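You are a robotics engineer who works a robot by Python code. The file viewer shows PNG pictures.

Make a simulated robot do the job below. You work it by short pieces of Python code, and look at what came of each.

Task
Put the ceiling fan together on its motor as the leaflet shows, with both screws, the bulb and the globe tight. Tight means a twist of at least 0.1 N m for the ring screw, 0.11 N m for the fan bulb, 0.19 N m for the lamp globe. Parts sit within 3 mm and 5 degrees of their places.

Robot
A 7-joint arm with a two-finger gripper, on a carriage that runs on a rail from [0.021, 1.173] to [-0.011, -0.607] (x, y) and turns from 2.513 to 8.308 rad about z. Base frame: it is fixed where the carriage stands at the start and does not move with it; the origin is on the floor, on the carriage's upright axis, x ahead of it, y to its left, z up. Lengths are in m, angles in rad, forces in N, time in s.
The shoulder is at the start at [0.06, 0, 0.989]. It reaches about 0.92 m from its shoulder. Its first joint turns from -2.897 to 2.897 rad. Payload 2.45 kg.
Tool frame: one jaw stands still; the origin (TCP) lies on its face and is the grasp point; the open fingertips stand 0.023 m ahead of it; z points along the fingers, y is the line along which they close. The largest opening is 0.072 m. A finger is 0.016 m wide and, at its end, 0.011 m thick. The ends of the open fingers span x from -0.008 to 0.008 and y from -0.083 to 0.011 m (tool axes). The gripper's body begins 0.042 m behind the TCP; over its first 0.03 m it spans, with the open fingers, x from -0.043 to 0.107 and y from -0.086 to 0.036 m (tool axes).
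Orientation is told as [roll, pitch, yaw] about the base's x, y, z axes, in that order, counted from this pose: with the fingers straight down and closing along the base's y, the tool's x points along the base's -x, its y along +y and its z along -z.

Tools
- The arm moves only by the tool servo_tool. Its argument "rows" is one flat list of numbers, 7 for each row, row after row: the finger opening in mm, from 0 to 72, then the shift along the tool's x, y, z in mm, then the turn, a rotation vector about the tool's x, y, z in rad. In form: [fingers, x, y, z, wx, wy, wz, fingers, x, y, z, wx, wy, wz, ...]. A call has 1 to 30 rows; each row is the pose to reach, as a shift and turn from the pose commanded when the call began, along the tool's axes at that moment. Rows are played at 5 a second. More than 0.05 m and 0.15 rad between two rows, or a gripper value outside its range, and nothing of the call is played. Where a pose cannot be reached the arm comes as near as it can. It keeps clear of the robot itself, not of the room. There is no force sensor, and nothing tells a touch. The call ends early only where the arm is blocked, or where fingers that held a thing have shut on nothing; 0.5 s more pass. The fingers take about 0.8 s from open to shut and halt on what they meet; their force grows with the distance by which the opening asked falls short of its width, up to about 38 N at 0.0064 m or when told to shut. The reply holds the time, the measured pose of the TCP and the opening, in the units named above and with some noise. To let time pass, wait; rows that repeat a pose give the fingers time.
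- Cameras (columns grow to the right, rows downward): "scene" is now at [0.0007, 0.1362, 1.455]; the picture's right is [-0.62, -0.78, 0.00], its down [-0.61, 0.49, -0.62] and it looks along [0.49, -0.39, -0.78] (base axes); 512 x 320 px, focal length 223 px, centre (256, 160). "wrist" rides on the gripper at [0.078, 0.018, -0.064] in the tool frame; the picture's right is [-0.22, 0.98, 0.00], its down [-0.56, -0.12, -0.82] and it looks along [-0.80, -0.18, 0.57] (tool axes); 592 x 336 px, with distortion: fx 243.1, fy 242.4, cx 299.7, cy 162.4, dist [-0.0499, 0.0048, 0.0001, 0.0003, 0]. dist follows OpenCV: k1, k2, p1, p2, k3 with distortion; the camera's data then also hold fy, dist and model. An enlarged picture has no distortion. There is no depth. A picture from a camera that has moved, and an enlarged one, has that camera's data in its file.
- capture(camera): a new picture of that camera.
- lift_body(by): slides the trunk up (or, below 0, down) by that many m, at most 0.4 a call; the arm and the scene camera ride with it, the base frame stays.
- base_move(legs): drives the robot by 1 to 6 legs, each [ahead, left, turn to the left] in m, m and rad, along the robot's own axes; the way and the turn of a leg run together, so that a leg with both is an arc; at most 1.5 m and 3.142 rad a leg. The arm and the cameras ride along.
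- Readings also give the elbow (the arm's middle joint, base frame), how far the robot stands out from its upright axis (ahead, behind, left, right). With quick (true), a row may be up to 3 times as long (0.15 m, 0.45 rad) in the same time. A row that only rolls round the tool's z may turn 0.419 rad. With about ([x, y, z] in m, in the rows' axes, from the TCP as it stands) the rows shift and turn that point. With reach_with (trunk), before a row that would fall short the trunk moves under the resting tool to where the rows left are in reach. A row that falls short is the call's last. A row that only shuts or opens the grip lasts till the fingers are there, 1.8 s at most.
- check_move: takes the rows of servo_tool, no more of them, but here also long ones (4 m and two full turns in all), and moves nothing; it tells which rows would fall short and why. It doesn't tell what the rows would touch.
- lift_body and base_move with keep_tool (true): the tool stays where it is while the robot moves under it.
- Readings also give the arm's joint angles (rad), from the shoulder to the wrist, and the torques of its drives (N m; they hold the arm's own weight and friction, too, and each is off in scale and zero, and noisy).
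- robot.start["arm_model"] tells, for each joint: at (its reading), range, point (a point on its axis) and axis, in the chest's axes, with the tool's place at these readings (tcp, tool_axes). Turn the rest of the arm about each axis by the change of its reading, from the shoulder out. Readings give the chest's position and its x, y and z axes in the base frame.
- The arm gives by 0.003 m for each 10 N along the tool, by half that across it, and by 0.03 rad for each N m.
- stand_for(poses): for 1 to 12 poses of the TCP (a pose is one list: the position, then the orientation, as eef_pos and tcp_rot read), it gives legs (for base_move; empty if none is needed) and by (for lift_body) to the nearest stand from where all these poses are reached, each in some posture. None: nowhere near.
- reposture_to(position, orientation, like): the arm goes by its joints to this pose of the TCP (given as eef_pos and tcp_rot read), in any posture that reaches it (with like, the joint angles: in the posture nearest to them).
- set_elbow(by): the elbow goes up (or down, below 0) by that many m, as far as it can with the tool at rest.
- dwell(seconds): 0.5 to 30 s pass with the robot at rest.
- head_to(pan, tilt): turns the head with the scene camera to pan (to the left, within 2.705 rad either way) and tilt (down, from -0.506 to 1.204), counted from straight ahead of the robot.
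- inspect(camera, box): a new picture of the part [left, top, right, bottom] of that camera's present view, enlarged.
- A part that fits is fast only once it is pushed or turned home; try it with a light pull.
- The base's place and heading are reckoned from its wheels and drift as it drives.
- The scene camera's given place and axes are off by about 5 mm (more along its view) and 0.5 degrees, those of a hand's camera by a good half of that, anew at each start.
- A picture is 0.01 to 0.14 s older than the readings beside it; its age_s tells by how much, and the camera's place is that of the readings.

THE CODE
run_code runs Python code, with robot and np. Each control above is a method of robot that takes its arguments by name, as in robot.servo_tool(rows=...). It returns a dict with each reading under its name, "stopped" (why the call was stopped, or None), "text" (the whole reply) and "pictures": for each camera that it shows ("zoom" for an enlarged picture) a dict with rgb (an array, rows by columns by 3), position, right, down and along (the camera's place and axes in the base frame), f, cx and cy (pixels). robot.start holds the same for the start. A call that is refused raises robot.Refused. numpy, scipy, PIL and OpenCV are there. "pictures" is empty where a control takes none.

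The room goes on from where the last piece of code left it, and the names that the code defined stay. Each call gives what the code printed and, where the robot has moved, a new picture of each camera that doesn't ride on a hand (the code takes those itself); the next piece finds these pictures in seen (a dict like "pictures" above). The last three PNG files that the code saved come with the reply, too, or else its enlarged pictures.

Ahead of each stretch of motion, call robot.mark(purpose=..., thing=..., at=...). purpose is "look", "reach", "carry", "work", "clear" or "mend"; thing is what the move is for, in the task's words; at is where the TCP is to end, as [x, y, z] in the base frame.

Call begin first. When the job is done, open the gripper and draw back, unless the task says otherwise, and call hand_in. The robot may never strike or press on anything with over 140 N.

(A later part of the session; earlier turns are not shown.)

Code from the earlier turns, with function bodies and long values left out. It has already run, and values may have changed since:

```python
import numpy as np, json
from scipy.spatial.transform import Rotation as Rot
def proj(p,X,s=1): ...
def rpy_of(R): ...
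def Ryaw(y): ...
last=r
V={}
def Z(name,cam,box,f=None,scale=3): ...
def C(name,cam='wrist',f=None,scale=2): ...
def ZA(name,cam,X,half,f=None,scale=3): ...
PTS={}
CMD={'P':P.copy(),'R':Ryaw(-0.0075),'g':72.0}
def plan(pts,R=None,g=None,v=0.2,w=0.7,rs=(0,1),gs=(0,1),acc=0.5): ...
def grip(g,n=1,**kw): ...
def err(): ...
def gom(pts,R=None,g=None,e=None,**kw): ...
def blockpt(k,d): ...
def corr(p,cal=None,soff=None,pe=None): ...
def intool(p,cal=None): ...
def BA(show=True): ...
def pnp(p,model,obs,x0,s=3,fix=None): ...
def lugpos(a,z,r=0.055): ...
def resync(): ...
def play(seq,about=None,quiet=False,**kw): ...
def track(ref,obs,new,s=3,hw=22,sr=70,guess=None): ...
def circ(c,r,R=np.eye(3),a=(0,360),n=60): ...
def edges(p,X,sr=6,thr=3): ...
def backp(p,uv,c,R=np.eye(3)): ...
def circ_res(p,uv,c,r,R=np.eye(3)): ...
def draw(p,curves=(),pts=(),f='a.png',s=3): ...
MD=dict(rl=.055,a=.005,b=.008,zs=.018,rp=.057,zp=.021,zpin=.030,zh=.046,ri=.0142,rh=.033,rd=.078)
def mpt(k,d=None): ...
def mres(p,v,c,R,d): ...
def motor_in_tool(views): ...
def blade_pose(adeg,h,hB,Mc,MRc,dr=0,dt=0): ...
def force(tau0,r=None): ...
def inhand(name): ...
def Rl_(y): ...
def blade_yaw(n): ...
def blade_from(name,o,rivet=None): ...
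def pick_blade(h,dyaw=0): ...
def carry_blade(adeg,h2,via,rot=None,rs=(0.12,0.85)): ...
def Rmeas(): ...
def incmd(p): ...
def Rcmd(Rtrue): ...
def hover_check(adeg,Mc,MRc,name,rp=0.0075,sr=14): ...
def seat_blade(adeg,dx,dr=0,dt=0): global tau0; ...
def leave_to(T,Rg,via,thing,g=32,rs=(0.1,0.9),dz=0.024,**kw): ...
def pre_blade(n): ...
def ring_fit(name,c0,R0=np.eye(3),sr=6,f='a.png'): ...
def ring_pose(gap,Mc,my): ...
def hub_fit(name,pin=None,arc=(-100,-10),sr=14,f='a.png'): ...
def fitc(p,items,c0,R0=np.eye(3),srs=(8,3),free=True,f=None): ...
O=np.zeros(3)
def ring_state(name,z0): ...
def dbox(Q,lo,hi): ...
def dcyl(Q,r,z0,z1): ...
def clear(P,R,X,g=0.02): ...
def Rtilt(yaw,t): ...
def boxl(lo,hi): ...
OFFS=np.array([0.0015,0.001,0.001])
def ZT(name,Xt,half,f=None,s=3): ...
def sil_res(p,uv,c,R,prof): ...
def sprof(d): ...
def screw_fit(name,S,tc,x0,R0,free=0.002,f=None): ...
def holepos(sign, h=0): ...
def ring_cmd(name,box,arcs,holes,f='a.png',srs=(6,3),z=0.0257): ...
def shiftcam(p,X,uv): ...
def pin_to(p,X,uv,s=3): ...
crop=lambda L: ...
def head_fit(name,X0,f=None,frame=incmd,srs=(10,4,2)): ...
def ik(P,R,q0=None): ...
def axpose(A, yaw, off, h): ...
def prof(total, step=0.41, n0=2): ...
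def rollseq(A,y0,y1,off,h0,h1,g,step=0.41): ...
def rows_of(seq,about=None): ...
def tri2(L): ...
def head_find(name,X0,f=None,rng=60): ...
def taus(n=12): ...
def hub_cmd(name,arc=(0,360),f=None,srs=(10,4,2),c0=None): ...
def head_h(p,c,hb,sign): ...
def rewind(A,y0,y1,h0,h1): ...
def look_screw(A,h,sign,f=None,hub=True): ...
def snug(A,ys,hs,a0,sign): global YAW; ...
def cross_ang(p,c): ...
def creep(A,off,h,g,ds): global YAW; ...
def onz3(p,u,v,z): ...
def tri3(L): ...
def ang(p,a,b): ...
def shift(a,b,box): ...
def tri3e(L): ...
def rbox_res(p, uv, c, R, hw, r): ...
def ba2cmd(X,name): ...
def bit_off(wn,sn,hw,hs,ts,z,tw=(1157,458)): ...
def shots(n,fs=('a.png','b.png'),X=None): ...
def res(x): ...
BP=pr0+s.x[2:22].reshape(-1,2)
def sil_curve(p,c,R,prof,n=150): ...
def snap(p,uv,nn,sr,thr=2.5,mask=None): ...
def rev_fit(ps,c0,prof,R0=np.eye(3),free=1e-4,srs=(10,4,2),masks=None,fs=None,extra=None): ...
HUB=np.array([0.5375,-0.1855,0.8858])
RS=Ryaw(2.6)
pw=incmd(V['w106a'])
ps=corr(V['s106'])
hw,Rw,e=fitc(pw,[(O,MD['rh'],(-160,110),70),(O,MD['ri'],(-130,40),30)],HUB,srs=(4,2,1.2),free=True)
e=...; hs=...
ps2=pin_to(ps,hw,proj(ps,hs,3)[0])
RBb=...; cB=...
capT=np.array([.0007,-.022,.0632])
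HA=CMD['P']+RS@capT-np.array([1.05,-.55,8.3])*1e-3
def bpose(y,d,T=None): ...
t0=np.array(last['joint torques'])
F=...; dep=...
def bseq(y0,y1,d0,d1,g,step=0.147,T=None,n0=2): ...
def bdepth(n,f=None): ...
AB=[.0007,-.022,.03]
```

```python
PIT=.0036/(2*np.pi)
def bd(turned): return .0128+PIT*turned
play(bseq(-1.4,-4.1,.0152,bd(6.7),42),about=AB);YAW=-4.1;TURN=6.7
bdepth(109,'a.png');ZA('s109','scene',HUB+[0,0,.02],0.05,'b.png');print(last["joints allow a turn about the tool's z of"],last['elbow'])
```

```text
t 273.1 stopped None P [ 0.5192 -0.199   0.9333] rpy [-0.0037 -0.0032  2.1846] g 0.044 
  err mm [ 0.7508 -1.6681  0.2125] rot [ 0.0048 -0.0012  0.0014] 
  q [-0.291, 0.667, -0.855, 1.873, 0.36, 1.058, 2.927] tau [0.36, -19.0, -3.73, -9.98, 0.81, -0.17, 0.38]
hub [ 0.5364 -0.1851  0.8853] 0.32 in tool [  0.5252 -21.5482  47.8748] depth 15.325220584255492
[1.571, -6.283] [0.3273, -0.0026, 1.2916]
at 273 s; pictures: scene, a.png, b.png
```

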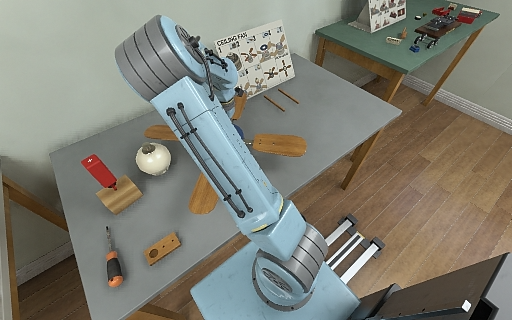

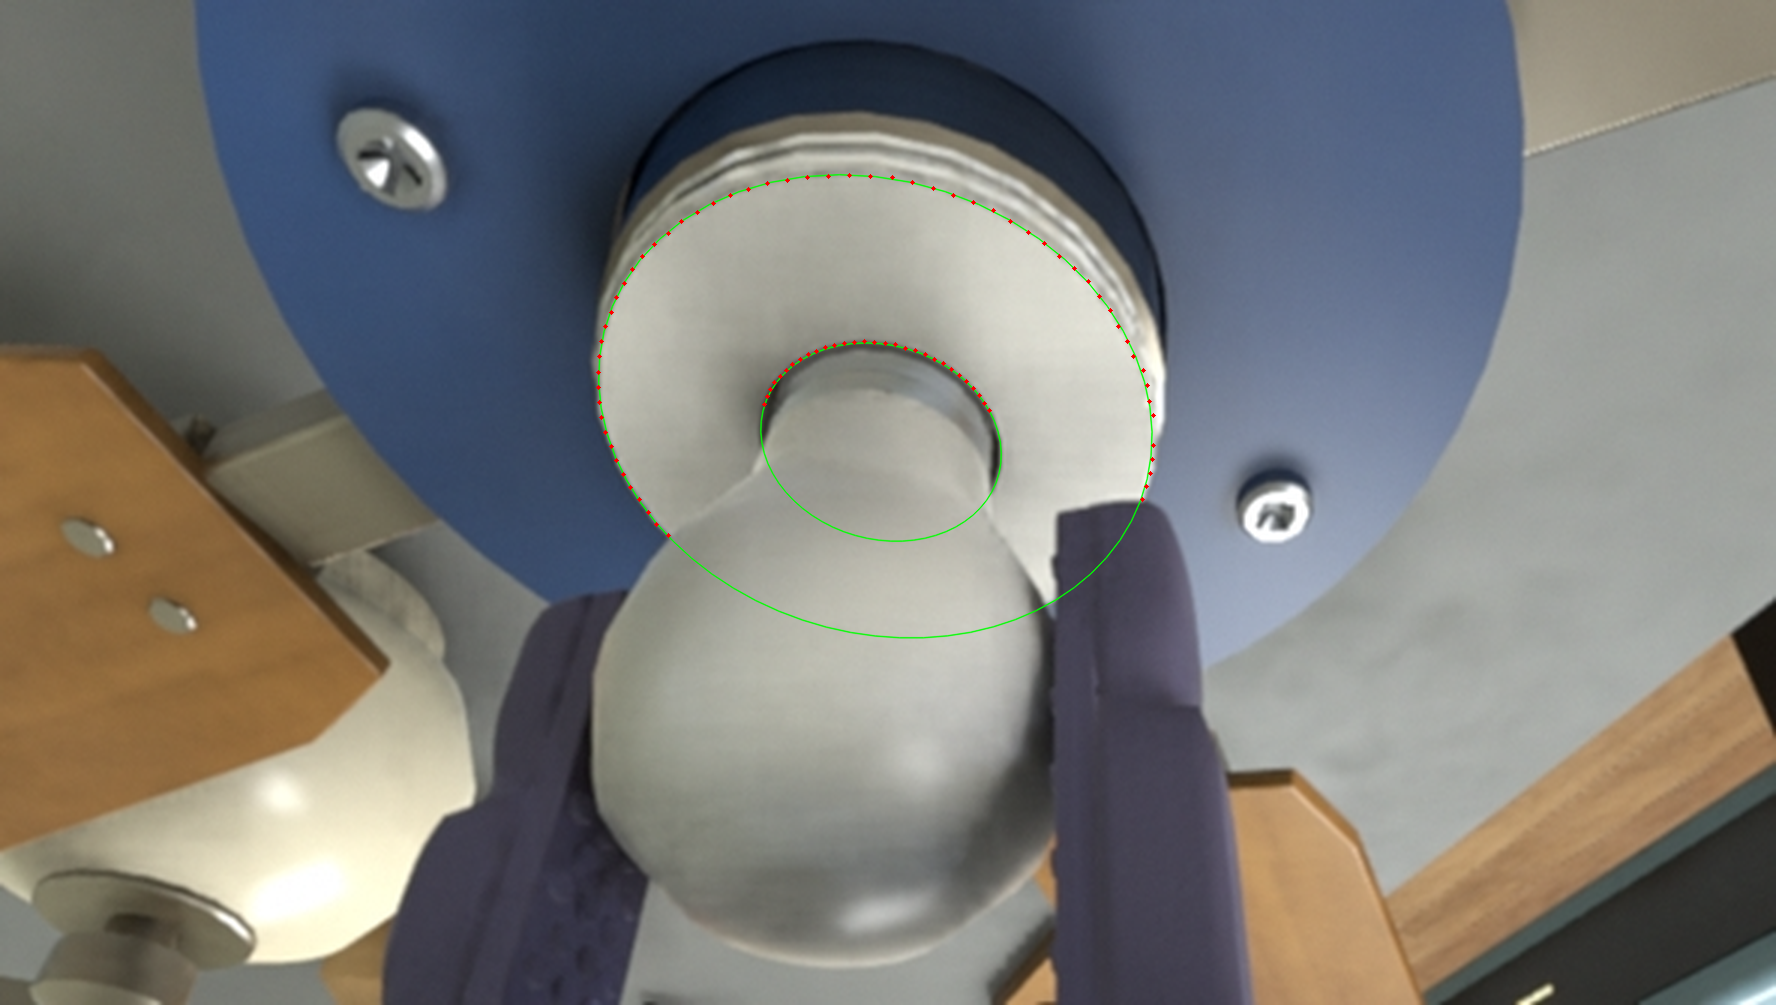

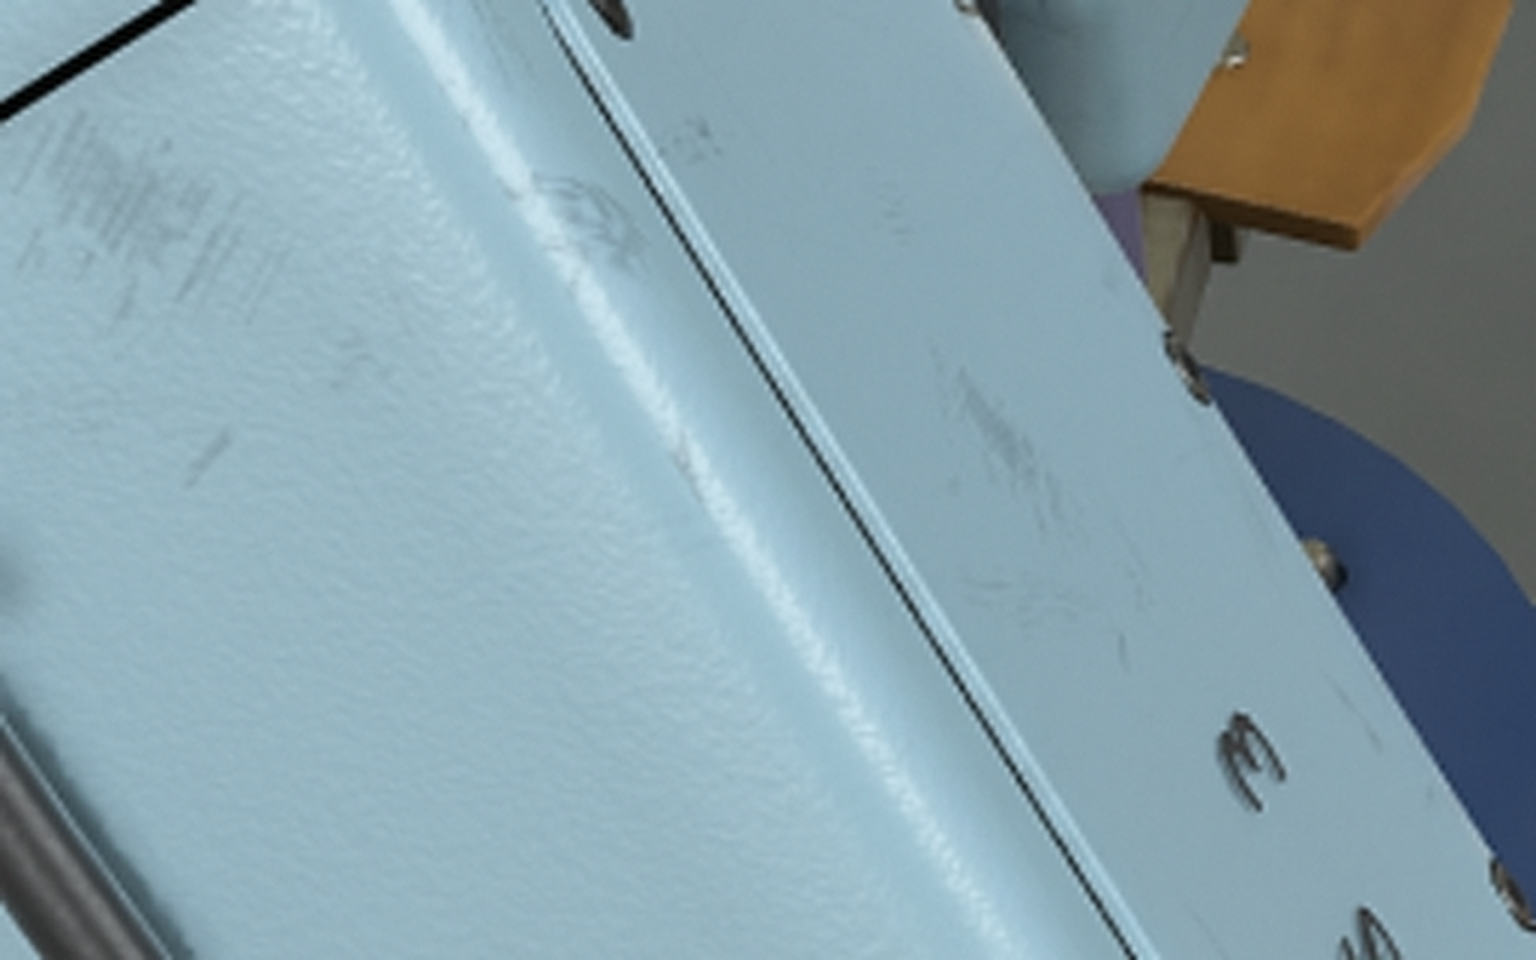

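```python
def rows_of(seq,about=None):
    rows=[];a=np.zeros(3) if about is None else np.array(about);prev=np.zeros(3)
    for P,R,g in seq:
        d=CMD['R'].T@((P+R@a)-(CMD['P']+CMD['R']@a))*1000
        w=Rot.from_matrix(CMD['R'].T@R).as_rotvec();n=np.linalg.norm(w)
        if n>1e-9: w=min((w+2*np.pi*k*w/n for k in(-1,0,1)),key=lambda c:np.linalg.norm(c-prev))
        prev=w;rows+=[float(g),*map(float,d),*map(float,w)]
    return rows
HA=np.array([0.5367,-0.1855,0.8860]);capT=np.array([0.0002,-.022,.0632])
def brewind(y0,y1,d,gc,go_=56):
    To=capT.copy();To[1]=-go_/2e3
    seq=[(*bpose(y0,d),go_),(*bpose(y0,d,To),go_)]+bseq(y0,y1,d,d,go_,0.32,To,3)+[(*bpose(y1,d,To),go_)]
    play(seq,about=[0,To[1],.03],quick=True)
    return play([(*bpose(y1,d,(To+2*capT)/3),go_-3),(*bpose(y1,d),go_-7),(*bpose(y1,d),gc)])
brewind(-4.1,2.6,.0152,42);YAW=2.6
bdepth(110,'a.png');ZA('s110','scene',HUB+[0,0,.02],0.05,'b.png')
```

```text
t 278.5 stopped None P [ 0.5216 -0.2102  0.9334] rpy [ 0.0043 -0.0012  2.6009] g 0.0557 
  err mm [-0.5002 -0.8318 -0.6264] rot [-0.0031  0.0033  0.0009] 
  q [0.878, 0.66, 0.799, 1.847, -0.883, 1.051, -2.681] tau [1.01, -18.76, 5.01, -7.9, 0.23, -0.21, 0.32]
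t 279.6 stopped None P [ 0.5253 -0.2052  0.9335] rpy [ 0.0036 -0.0002  2.6009] g 0.0441 
  err mm [ 0.0904 -0.9608 -0.4912] rot [-0.0029  0.0021  0.0009] 
  q [0.862, 0.663, 0.798, 1.84, -0.885, 1.054, -2.67] tau [1.35, -18.25, 4.63, -8.27, 0.01, 0.03, 0.36]
hub [ 0.5358 -0.1849  0.8856] 0.32 in tool [ -0.7977 -22.1903  48.3621] depth 14.837926190830041
at 280 s; pictures: scene, a.png, b.png
```

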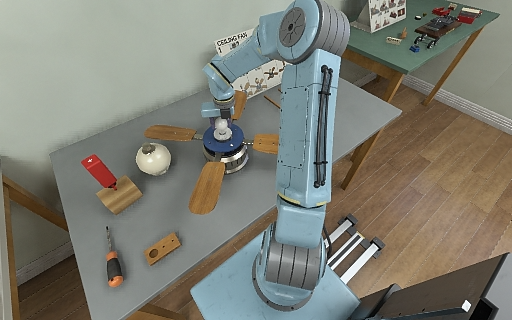

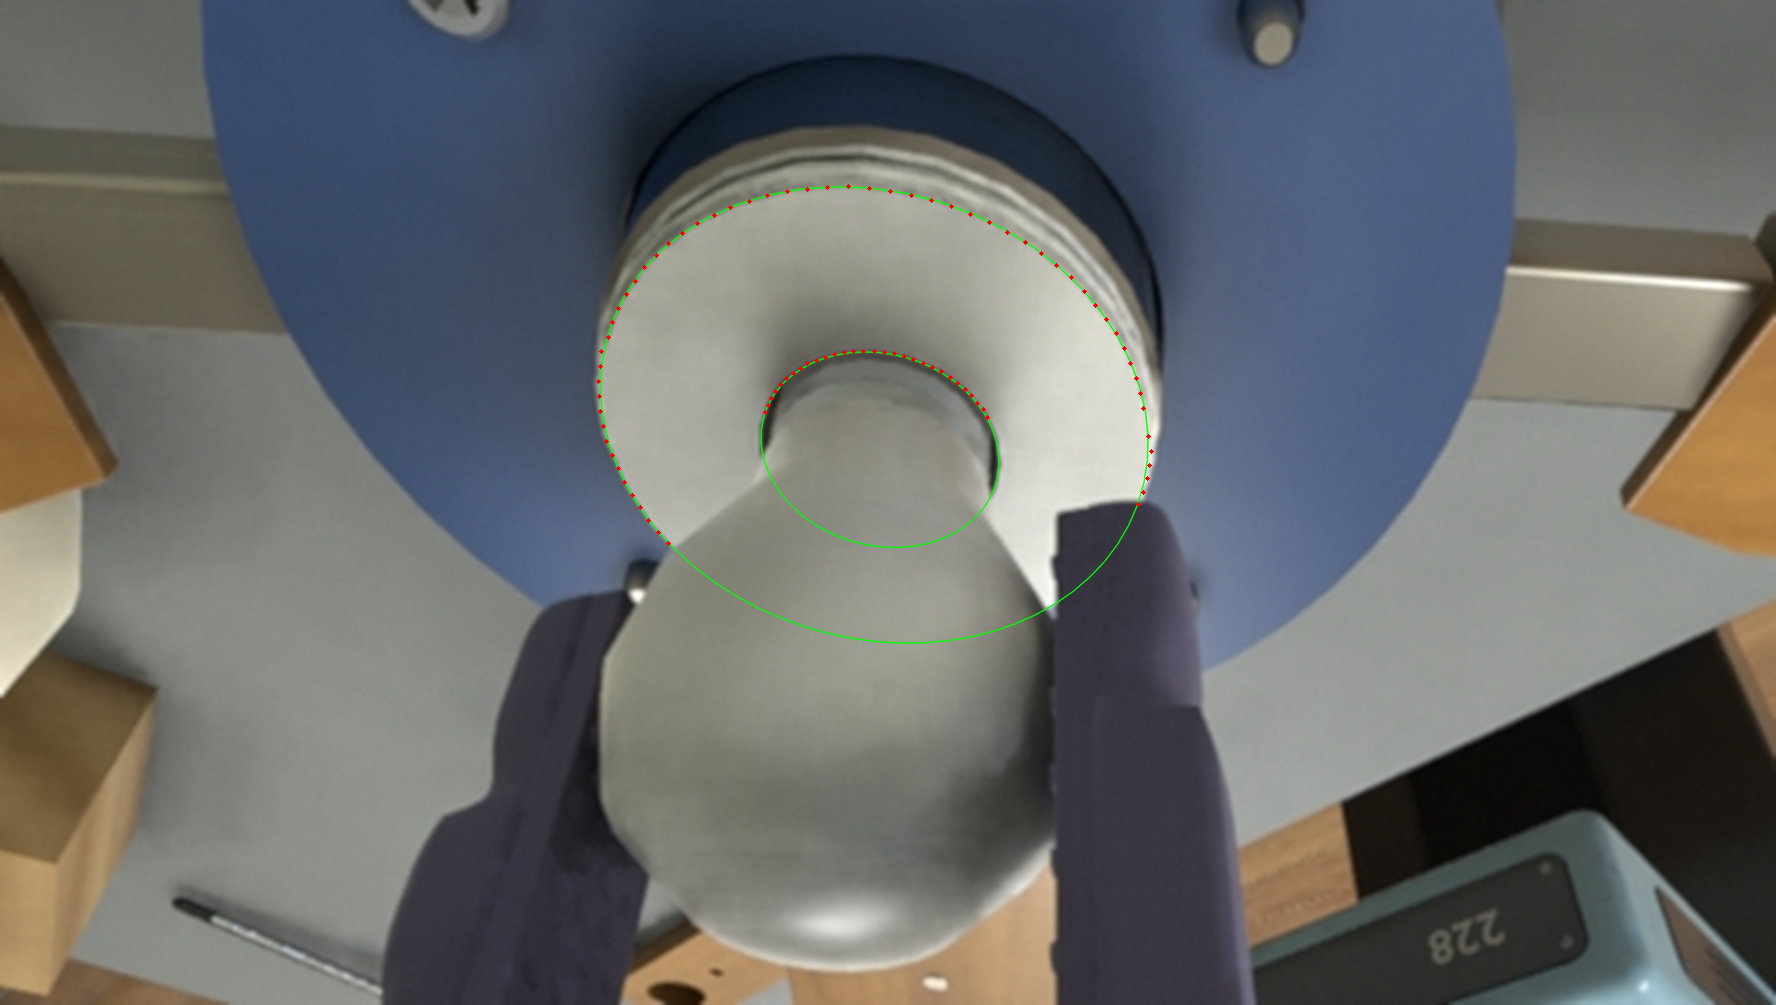

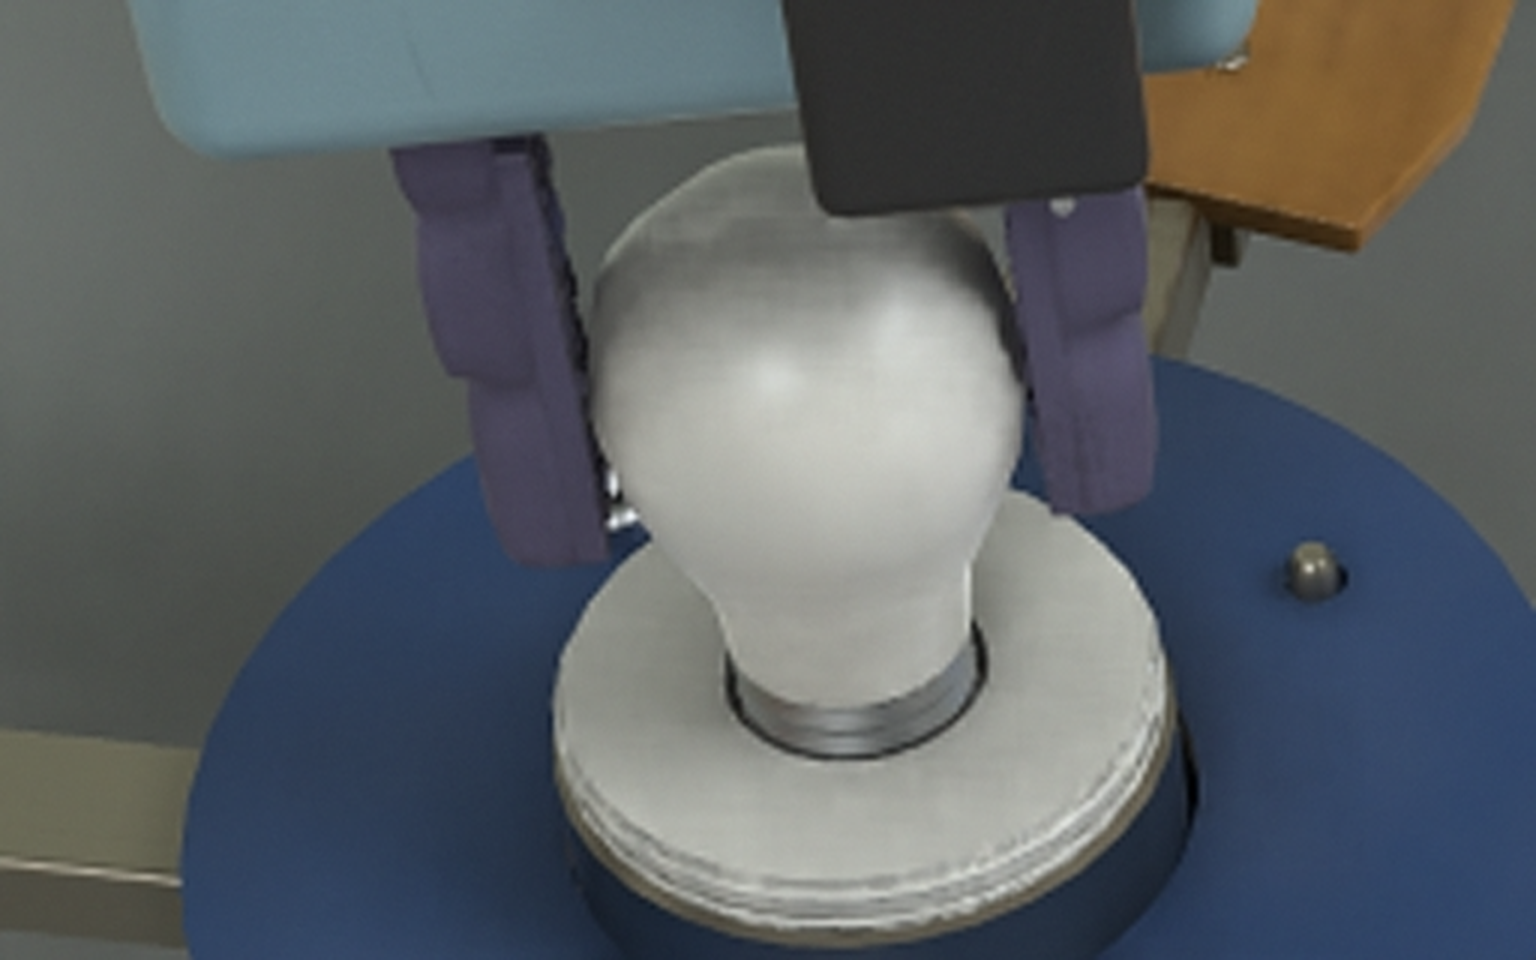

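```python
HA=np.array([0.5365,-0.1853,0.8860]);capT=np.array([-0.0001,-.022,.0632]);DEP=.0157
def bturn(steps,g,lim=0.52,pit=PIT):
    global YAW,DEP,TURN
    for a in steps:
        r=play(bseq(YAW,YAW-a,DEP,DEP+a*pit,g),about=[capT[0],capT[1],.03],quiet=True);YAW-=a;DEP+=a*pit;TURN+=a
        print(r['time'],'yaw',round(YAW,2),'turns',round(TURN/2/np.pi,2),'tau',r['joint torques'],'lag',round((r['tcp_rot'][2]-YAW+np.pi)%(2*np.pi)-np.pi,4),'dz',round((r['eef_pos'][2]-CMD['P'][2])*1e3,1),r['grip_width'])
        if r['joint torques'][6]>lim or r['stopped']: return True
bturn([2.9,1.45,1.17,1.17],42)
bdepth(111,'a.png')
```

```text
284.2 yaw -0.3 turns 1.53 tau [0.83, -18.37, 1.21, -9.93, 0.05, -0.58, 0.26] lag -0.001 dz -1.6 0.0441
286.7 yaw -1.75 turns 1.76 tau [2.8, -19.77, -2.08, -8.7, -0.45, -0.04, 0.27] lag -0.001 dz -1.1 0.0441
288.9 yaw -2.92 turns 1.94 tau [1.93, -19.84, -3.15, -8.12, 0.21, 0.13, 0.38] lag 0.002 dz -0.5 0.0441
291.1 yaw -4.09 turns 2.13 tau [2.42, -19.15, -5.65, -7.6, 0.32, -0.28, 0.32] lag 0.0038 dz -0.8 0.0441
hub [ 0.536  -0.1863  0.8872] 0.46 in tool [  0.6405 -20.9736  42.4802] depth 20.71981153399486
at 291 s; pictures: scene, a.png
```

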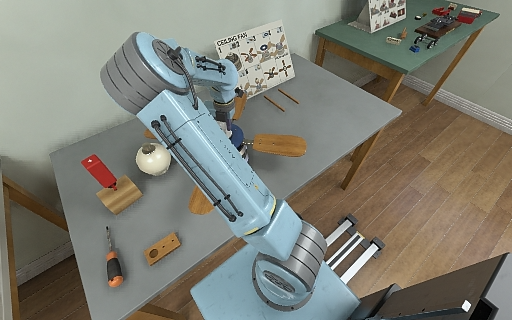

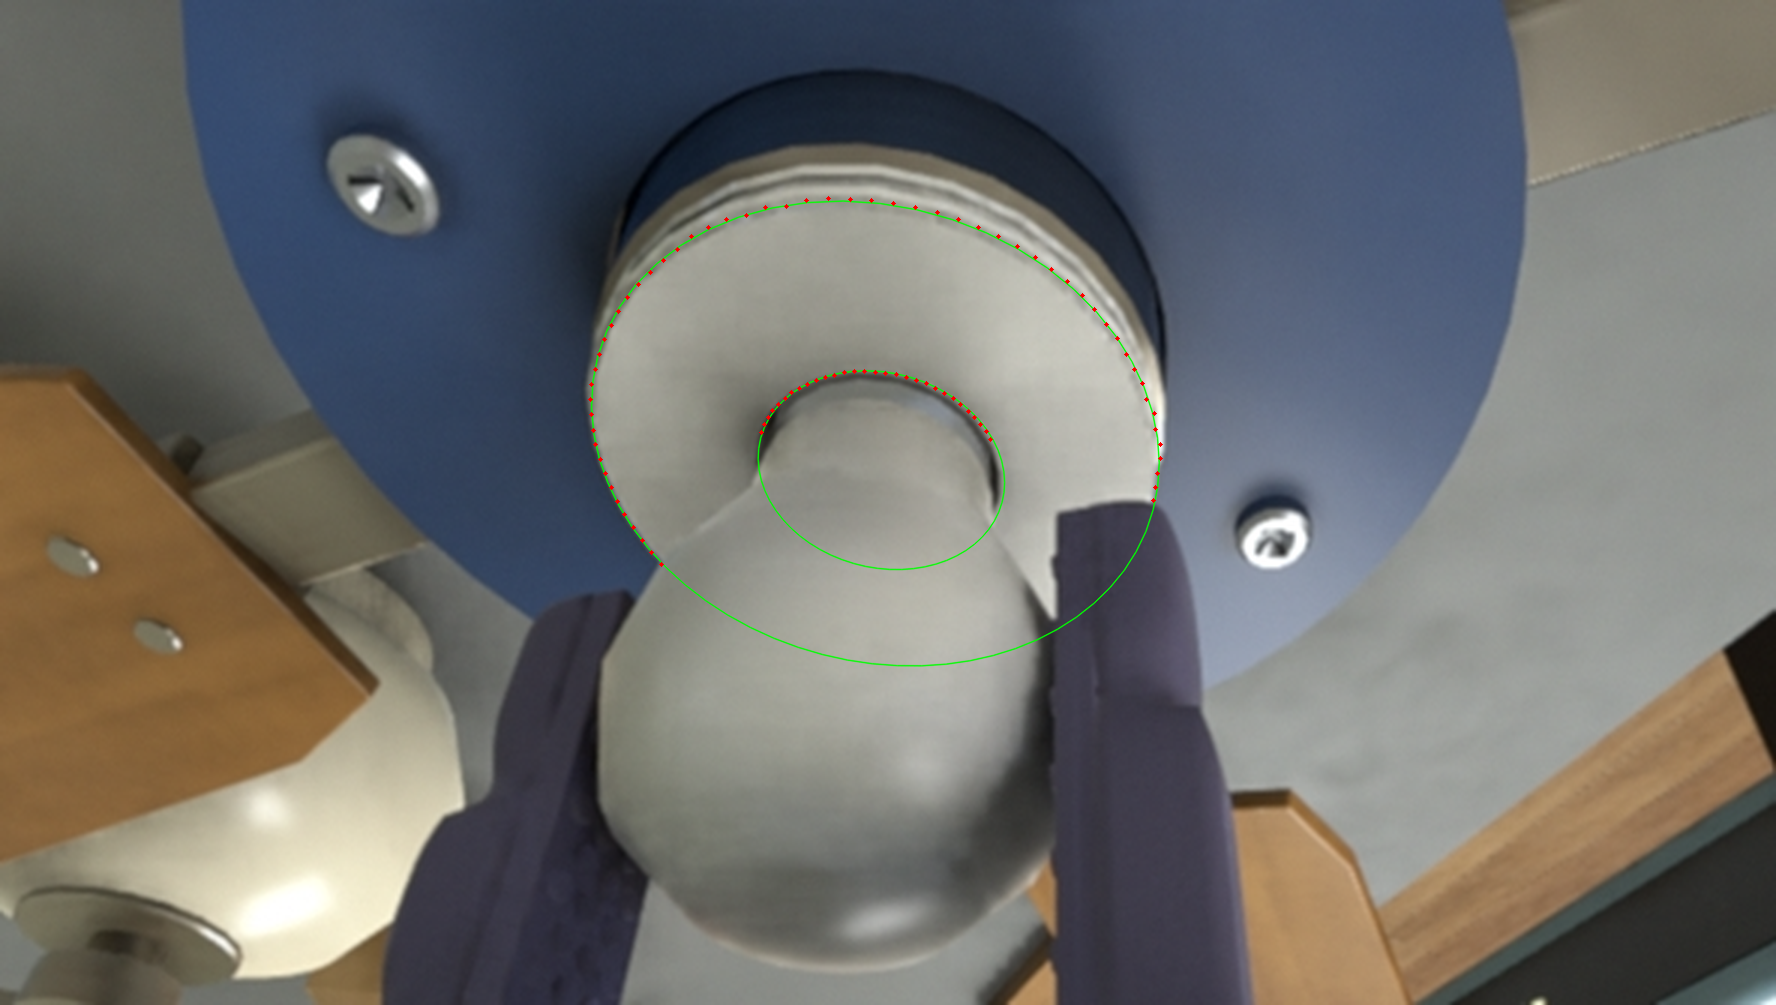

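```python
brewind(YAW,2.0,.0190,42);YAW=2.0;DEP=.0194
ZA('s112','scene',HUB+[0,0,.02],0.05,'b.png')
bturn([0.73]*8,42,lim=0.48)
bdepth(113,'a.png');ZA('s113','scene',HUB+[0,0,.02],0.05,'c.png')
```

```text
t 296.7 stopped None P [ 0.5118 -0.1981  0.9293] rpy [0.0003 0.0017 2.0042] g 0.056 
  err mm [ 0.705  -1.009  -0.8874] rot [-0.0017 -0.0005  0.0042] 
  q [0.731, 0.571, 0.581, 1.904, -0.675, 0.925, -2.171] tau [1.42, -18.82, 3.5, -8.54, 0.18, -0.15, 0.35]
t 298.0 stopped None P [ 0.5176 -0.1956  0.9294] rpy [0.0021 0.0021 2.0022] g 0.0439 
  err mm [ 1.1088 -1.0438 -0.8487] rot [-0.0028  0.001   0.0022] 
  q [0.716, 0.579, 0.578, 1.887, -0.681, 0.937, -2.164] tau [0.11, -18.61, 4.98, -8.91, 0.38, -0.54, 0.3]
299.6 yaw 1.27 turns 2.25 tau [-0.6, -18.46, 3.64, -8.02, 0.42, -0.01, 0.25] lag -0.002 dz -2.1 0.0444
301.2 yaw 0.54 turns 2.36 tau [1.21, -19.17, 2.29, -7.74, 0.07, 0.0, 0.26] lag -0.003 dz 0.3 0.0444
302.7 yaw -0.19 turns 2.48 tau [1.78, -18.81, -0.03, -9.64, -0.16, -0.68, 0.26] lag 0.0 dz -1.0 0.0442
304.4 yaw -0.92 turns 2.6 tau [1.57, -20.02, -1.22, -10.02, -0.03, -0.38, 0.3] lag -0.002 dz -1.6 0.0446
306.0 yaw -1.65 turns 2.71 tau [2.4, -20.22, -2.9, -9.51, -0.39, -0.39, 0.23] lag -0.002 dz -0.4 0.0446
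307.5 yaw -2.38 turns 2.83 tau [1.45, -18.67, -2.9, -7.81, 0.18, -0.08, 0.35] lag 0.005 dz -1.0 0.0446
309.0 yaw -3.11 turns 2.94 tau [1.93, -18.49, -3.91, -6.18, -0.04, 0.1, 0.3] lag 0.001 dz 0.3 0.0446
310.7 yaw -3.84 turns 3.06 tau [1.4, -18.21, -5.34, -6.63, 0.3, 0.4, 0.6] lag 0.0108 dz -0.7 0.044
hub [ 0.5362 -0.1865  0.8875] 0.46 in tool [  0.4884 -20.9594  38.8936] depth 24.30642912922565
at 311 s; pictures: scene, b.png, a.png, c.png
```

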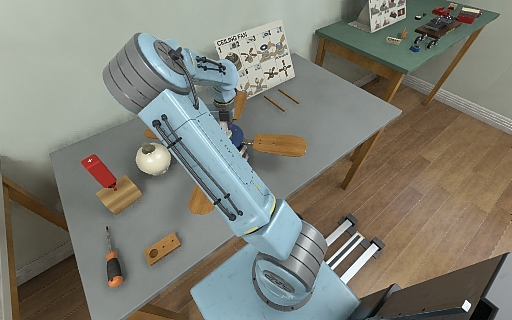

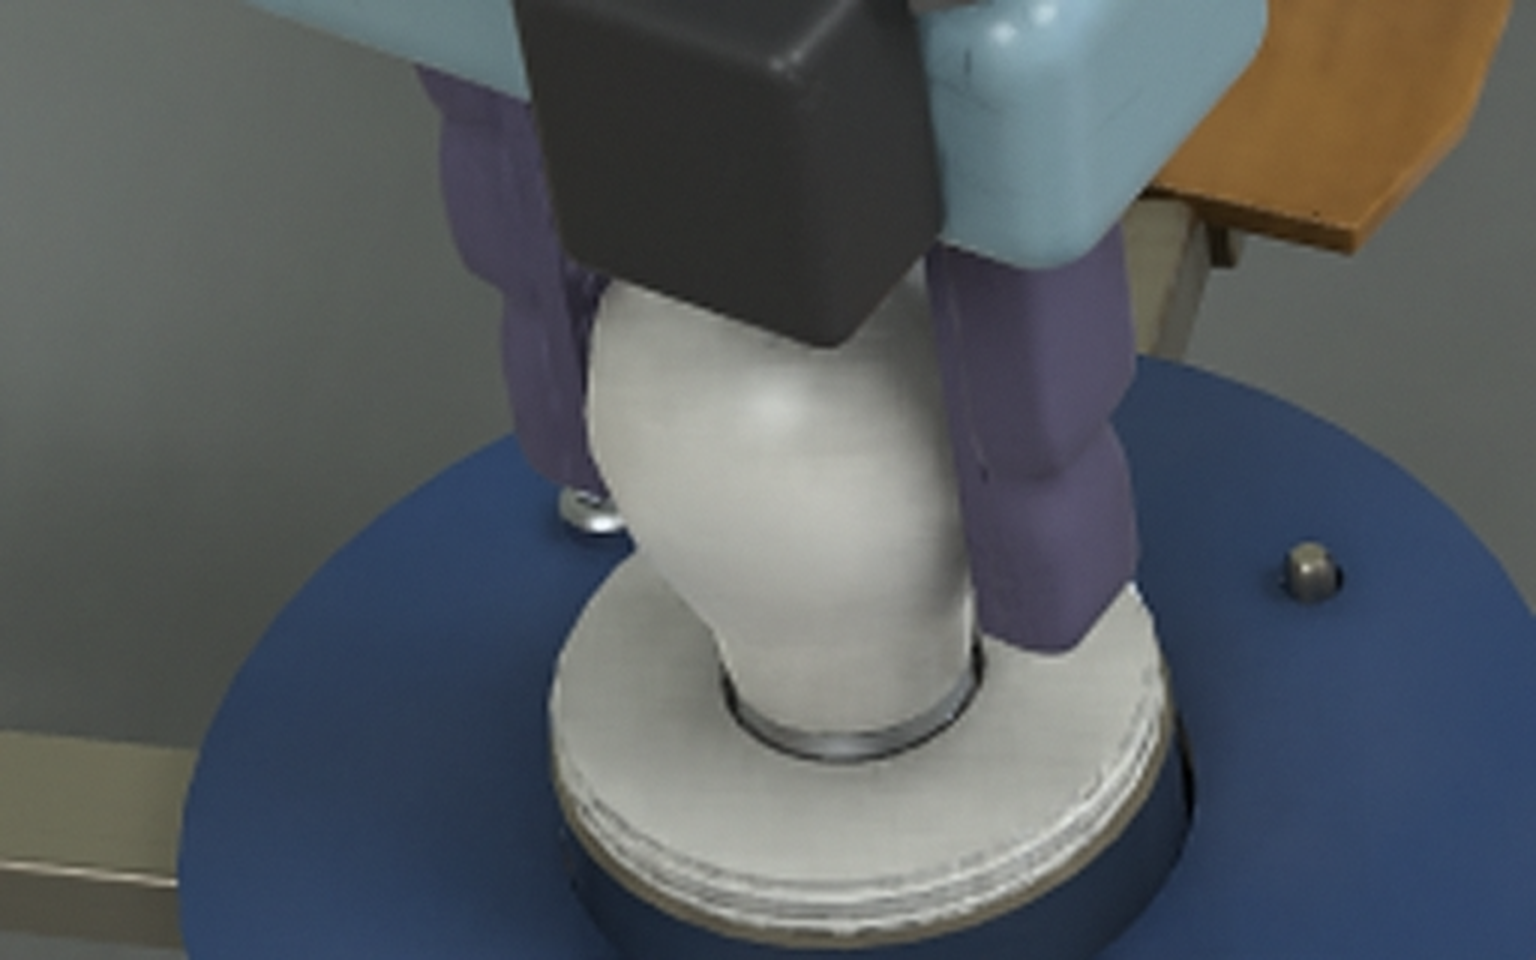

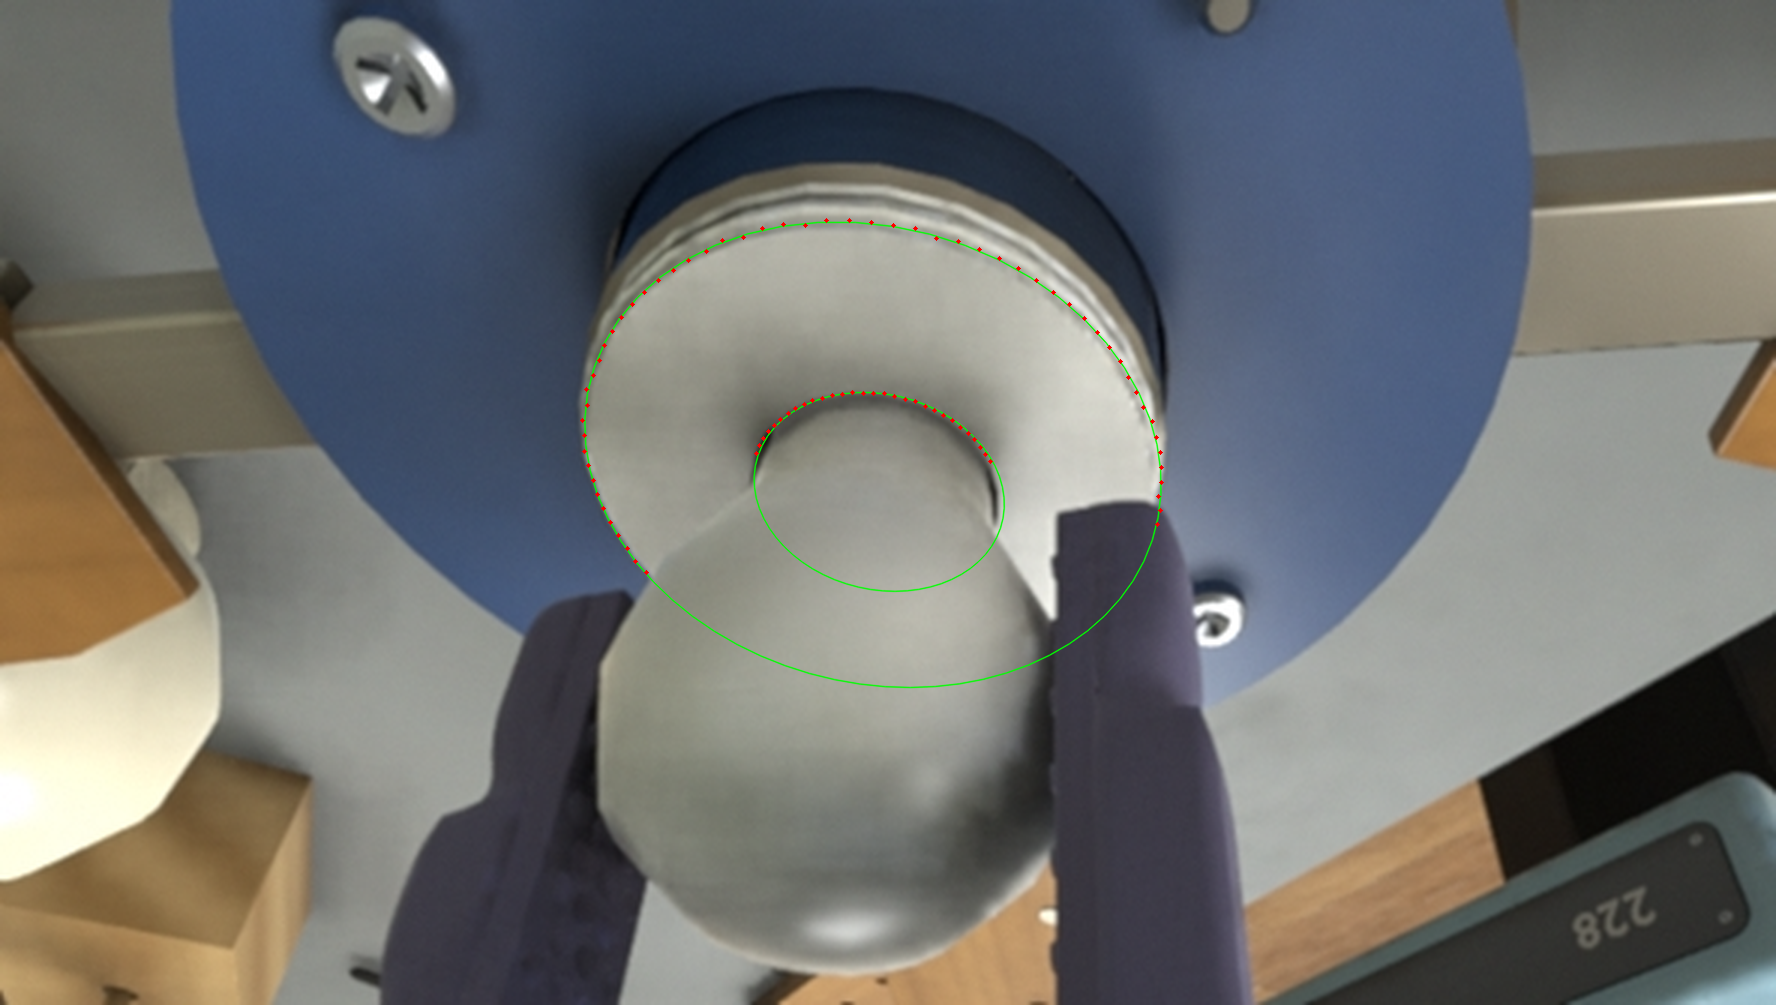

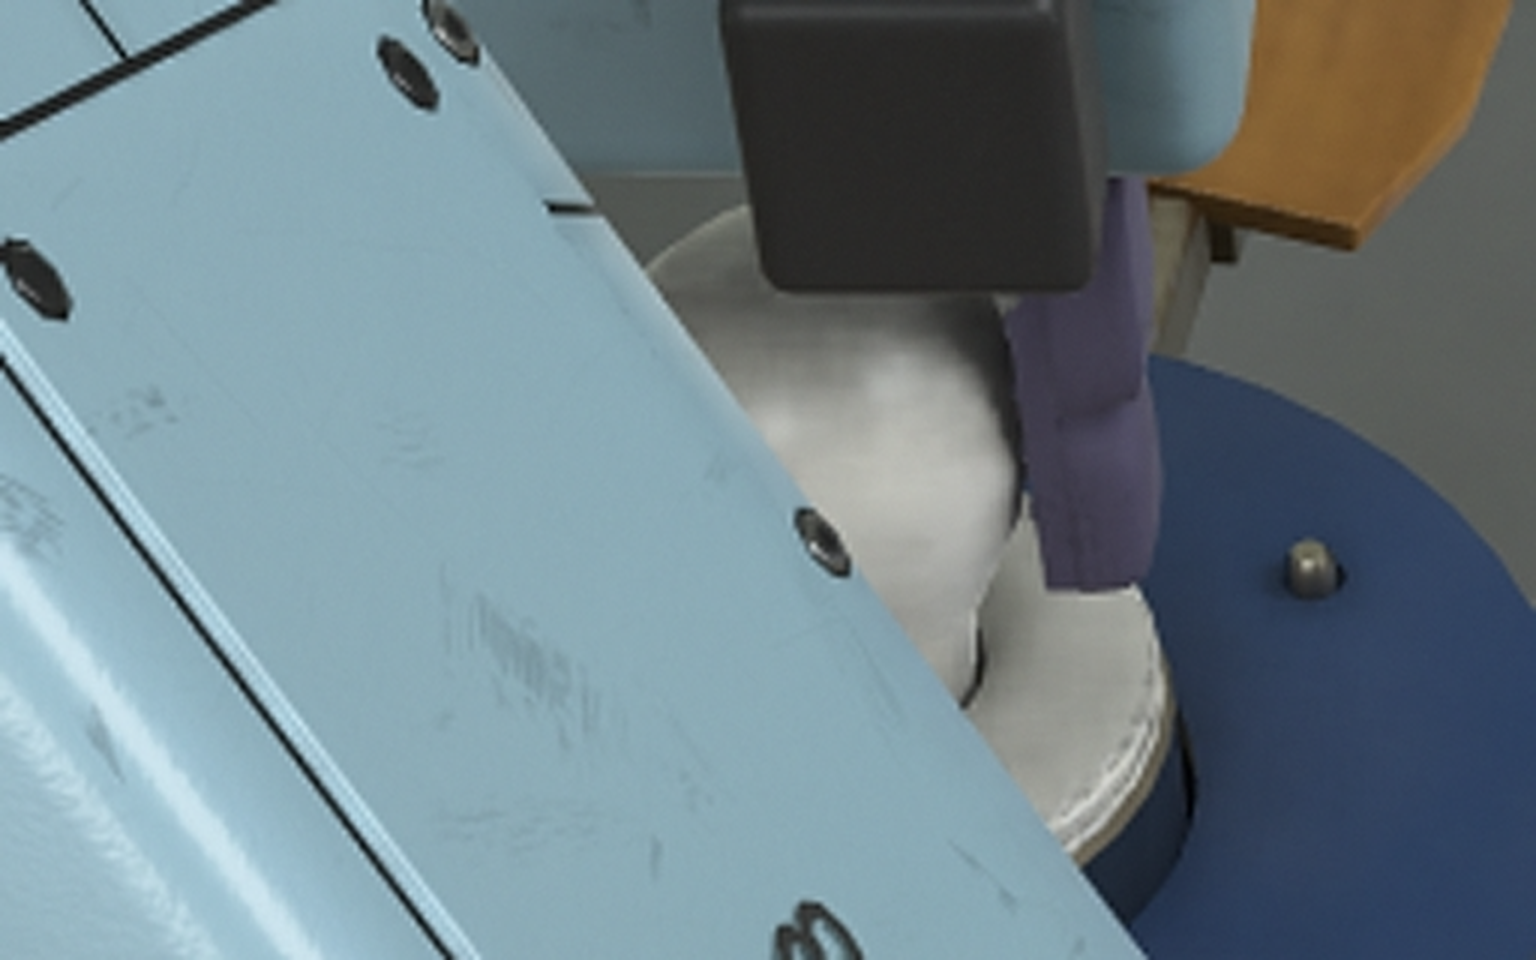

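```python
C('s120','scene','a.png',2)
ZA('s120g','scene',np.array([0.664,0.055,0.81]),0.10,'b.png',3)
C('w120','wrist','c.png',2)
print(PTS['gk'])
```

```text
[0.664  0.0554 0.8735]
at 311 s; pictures: a.png, b.png, c.png
```

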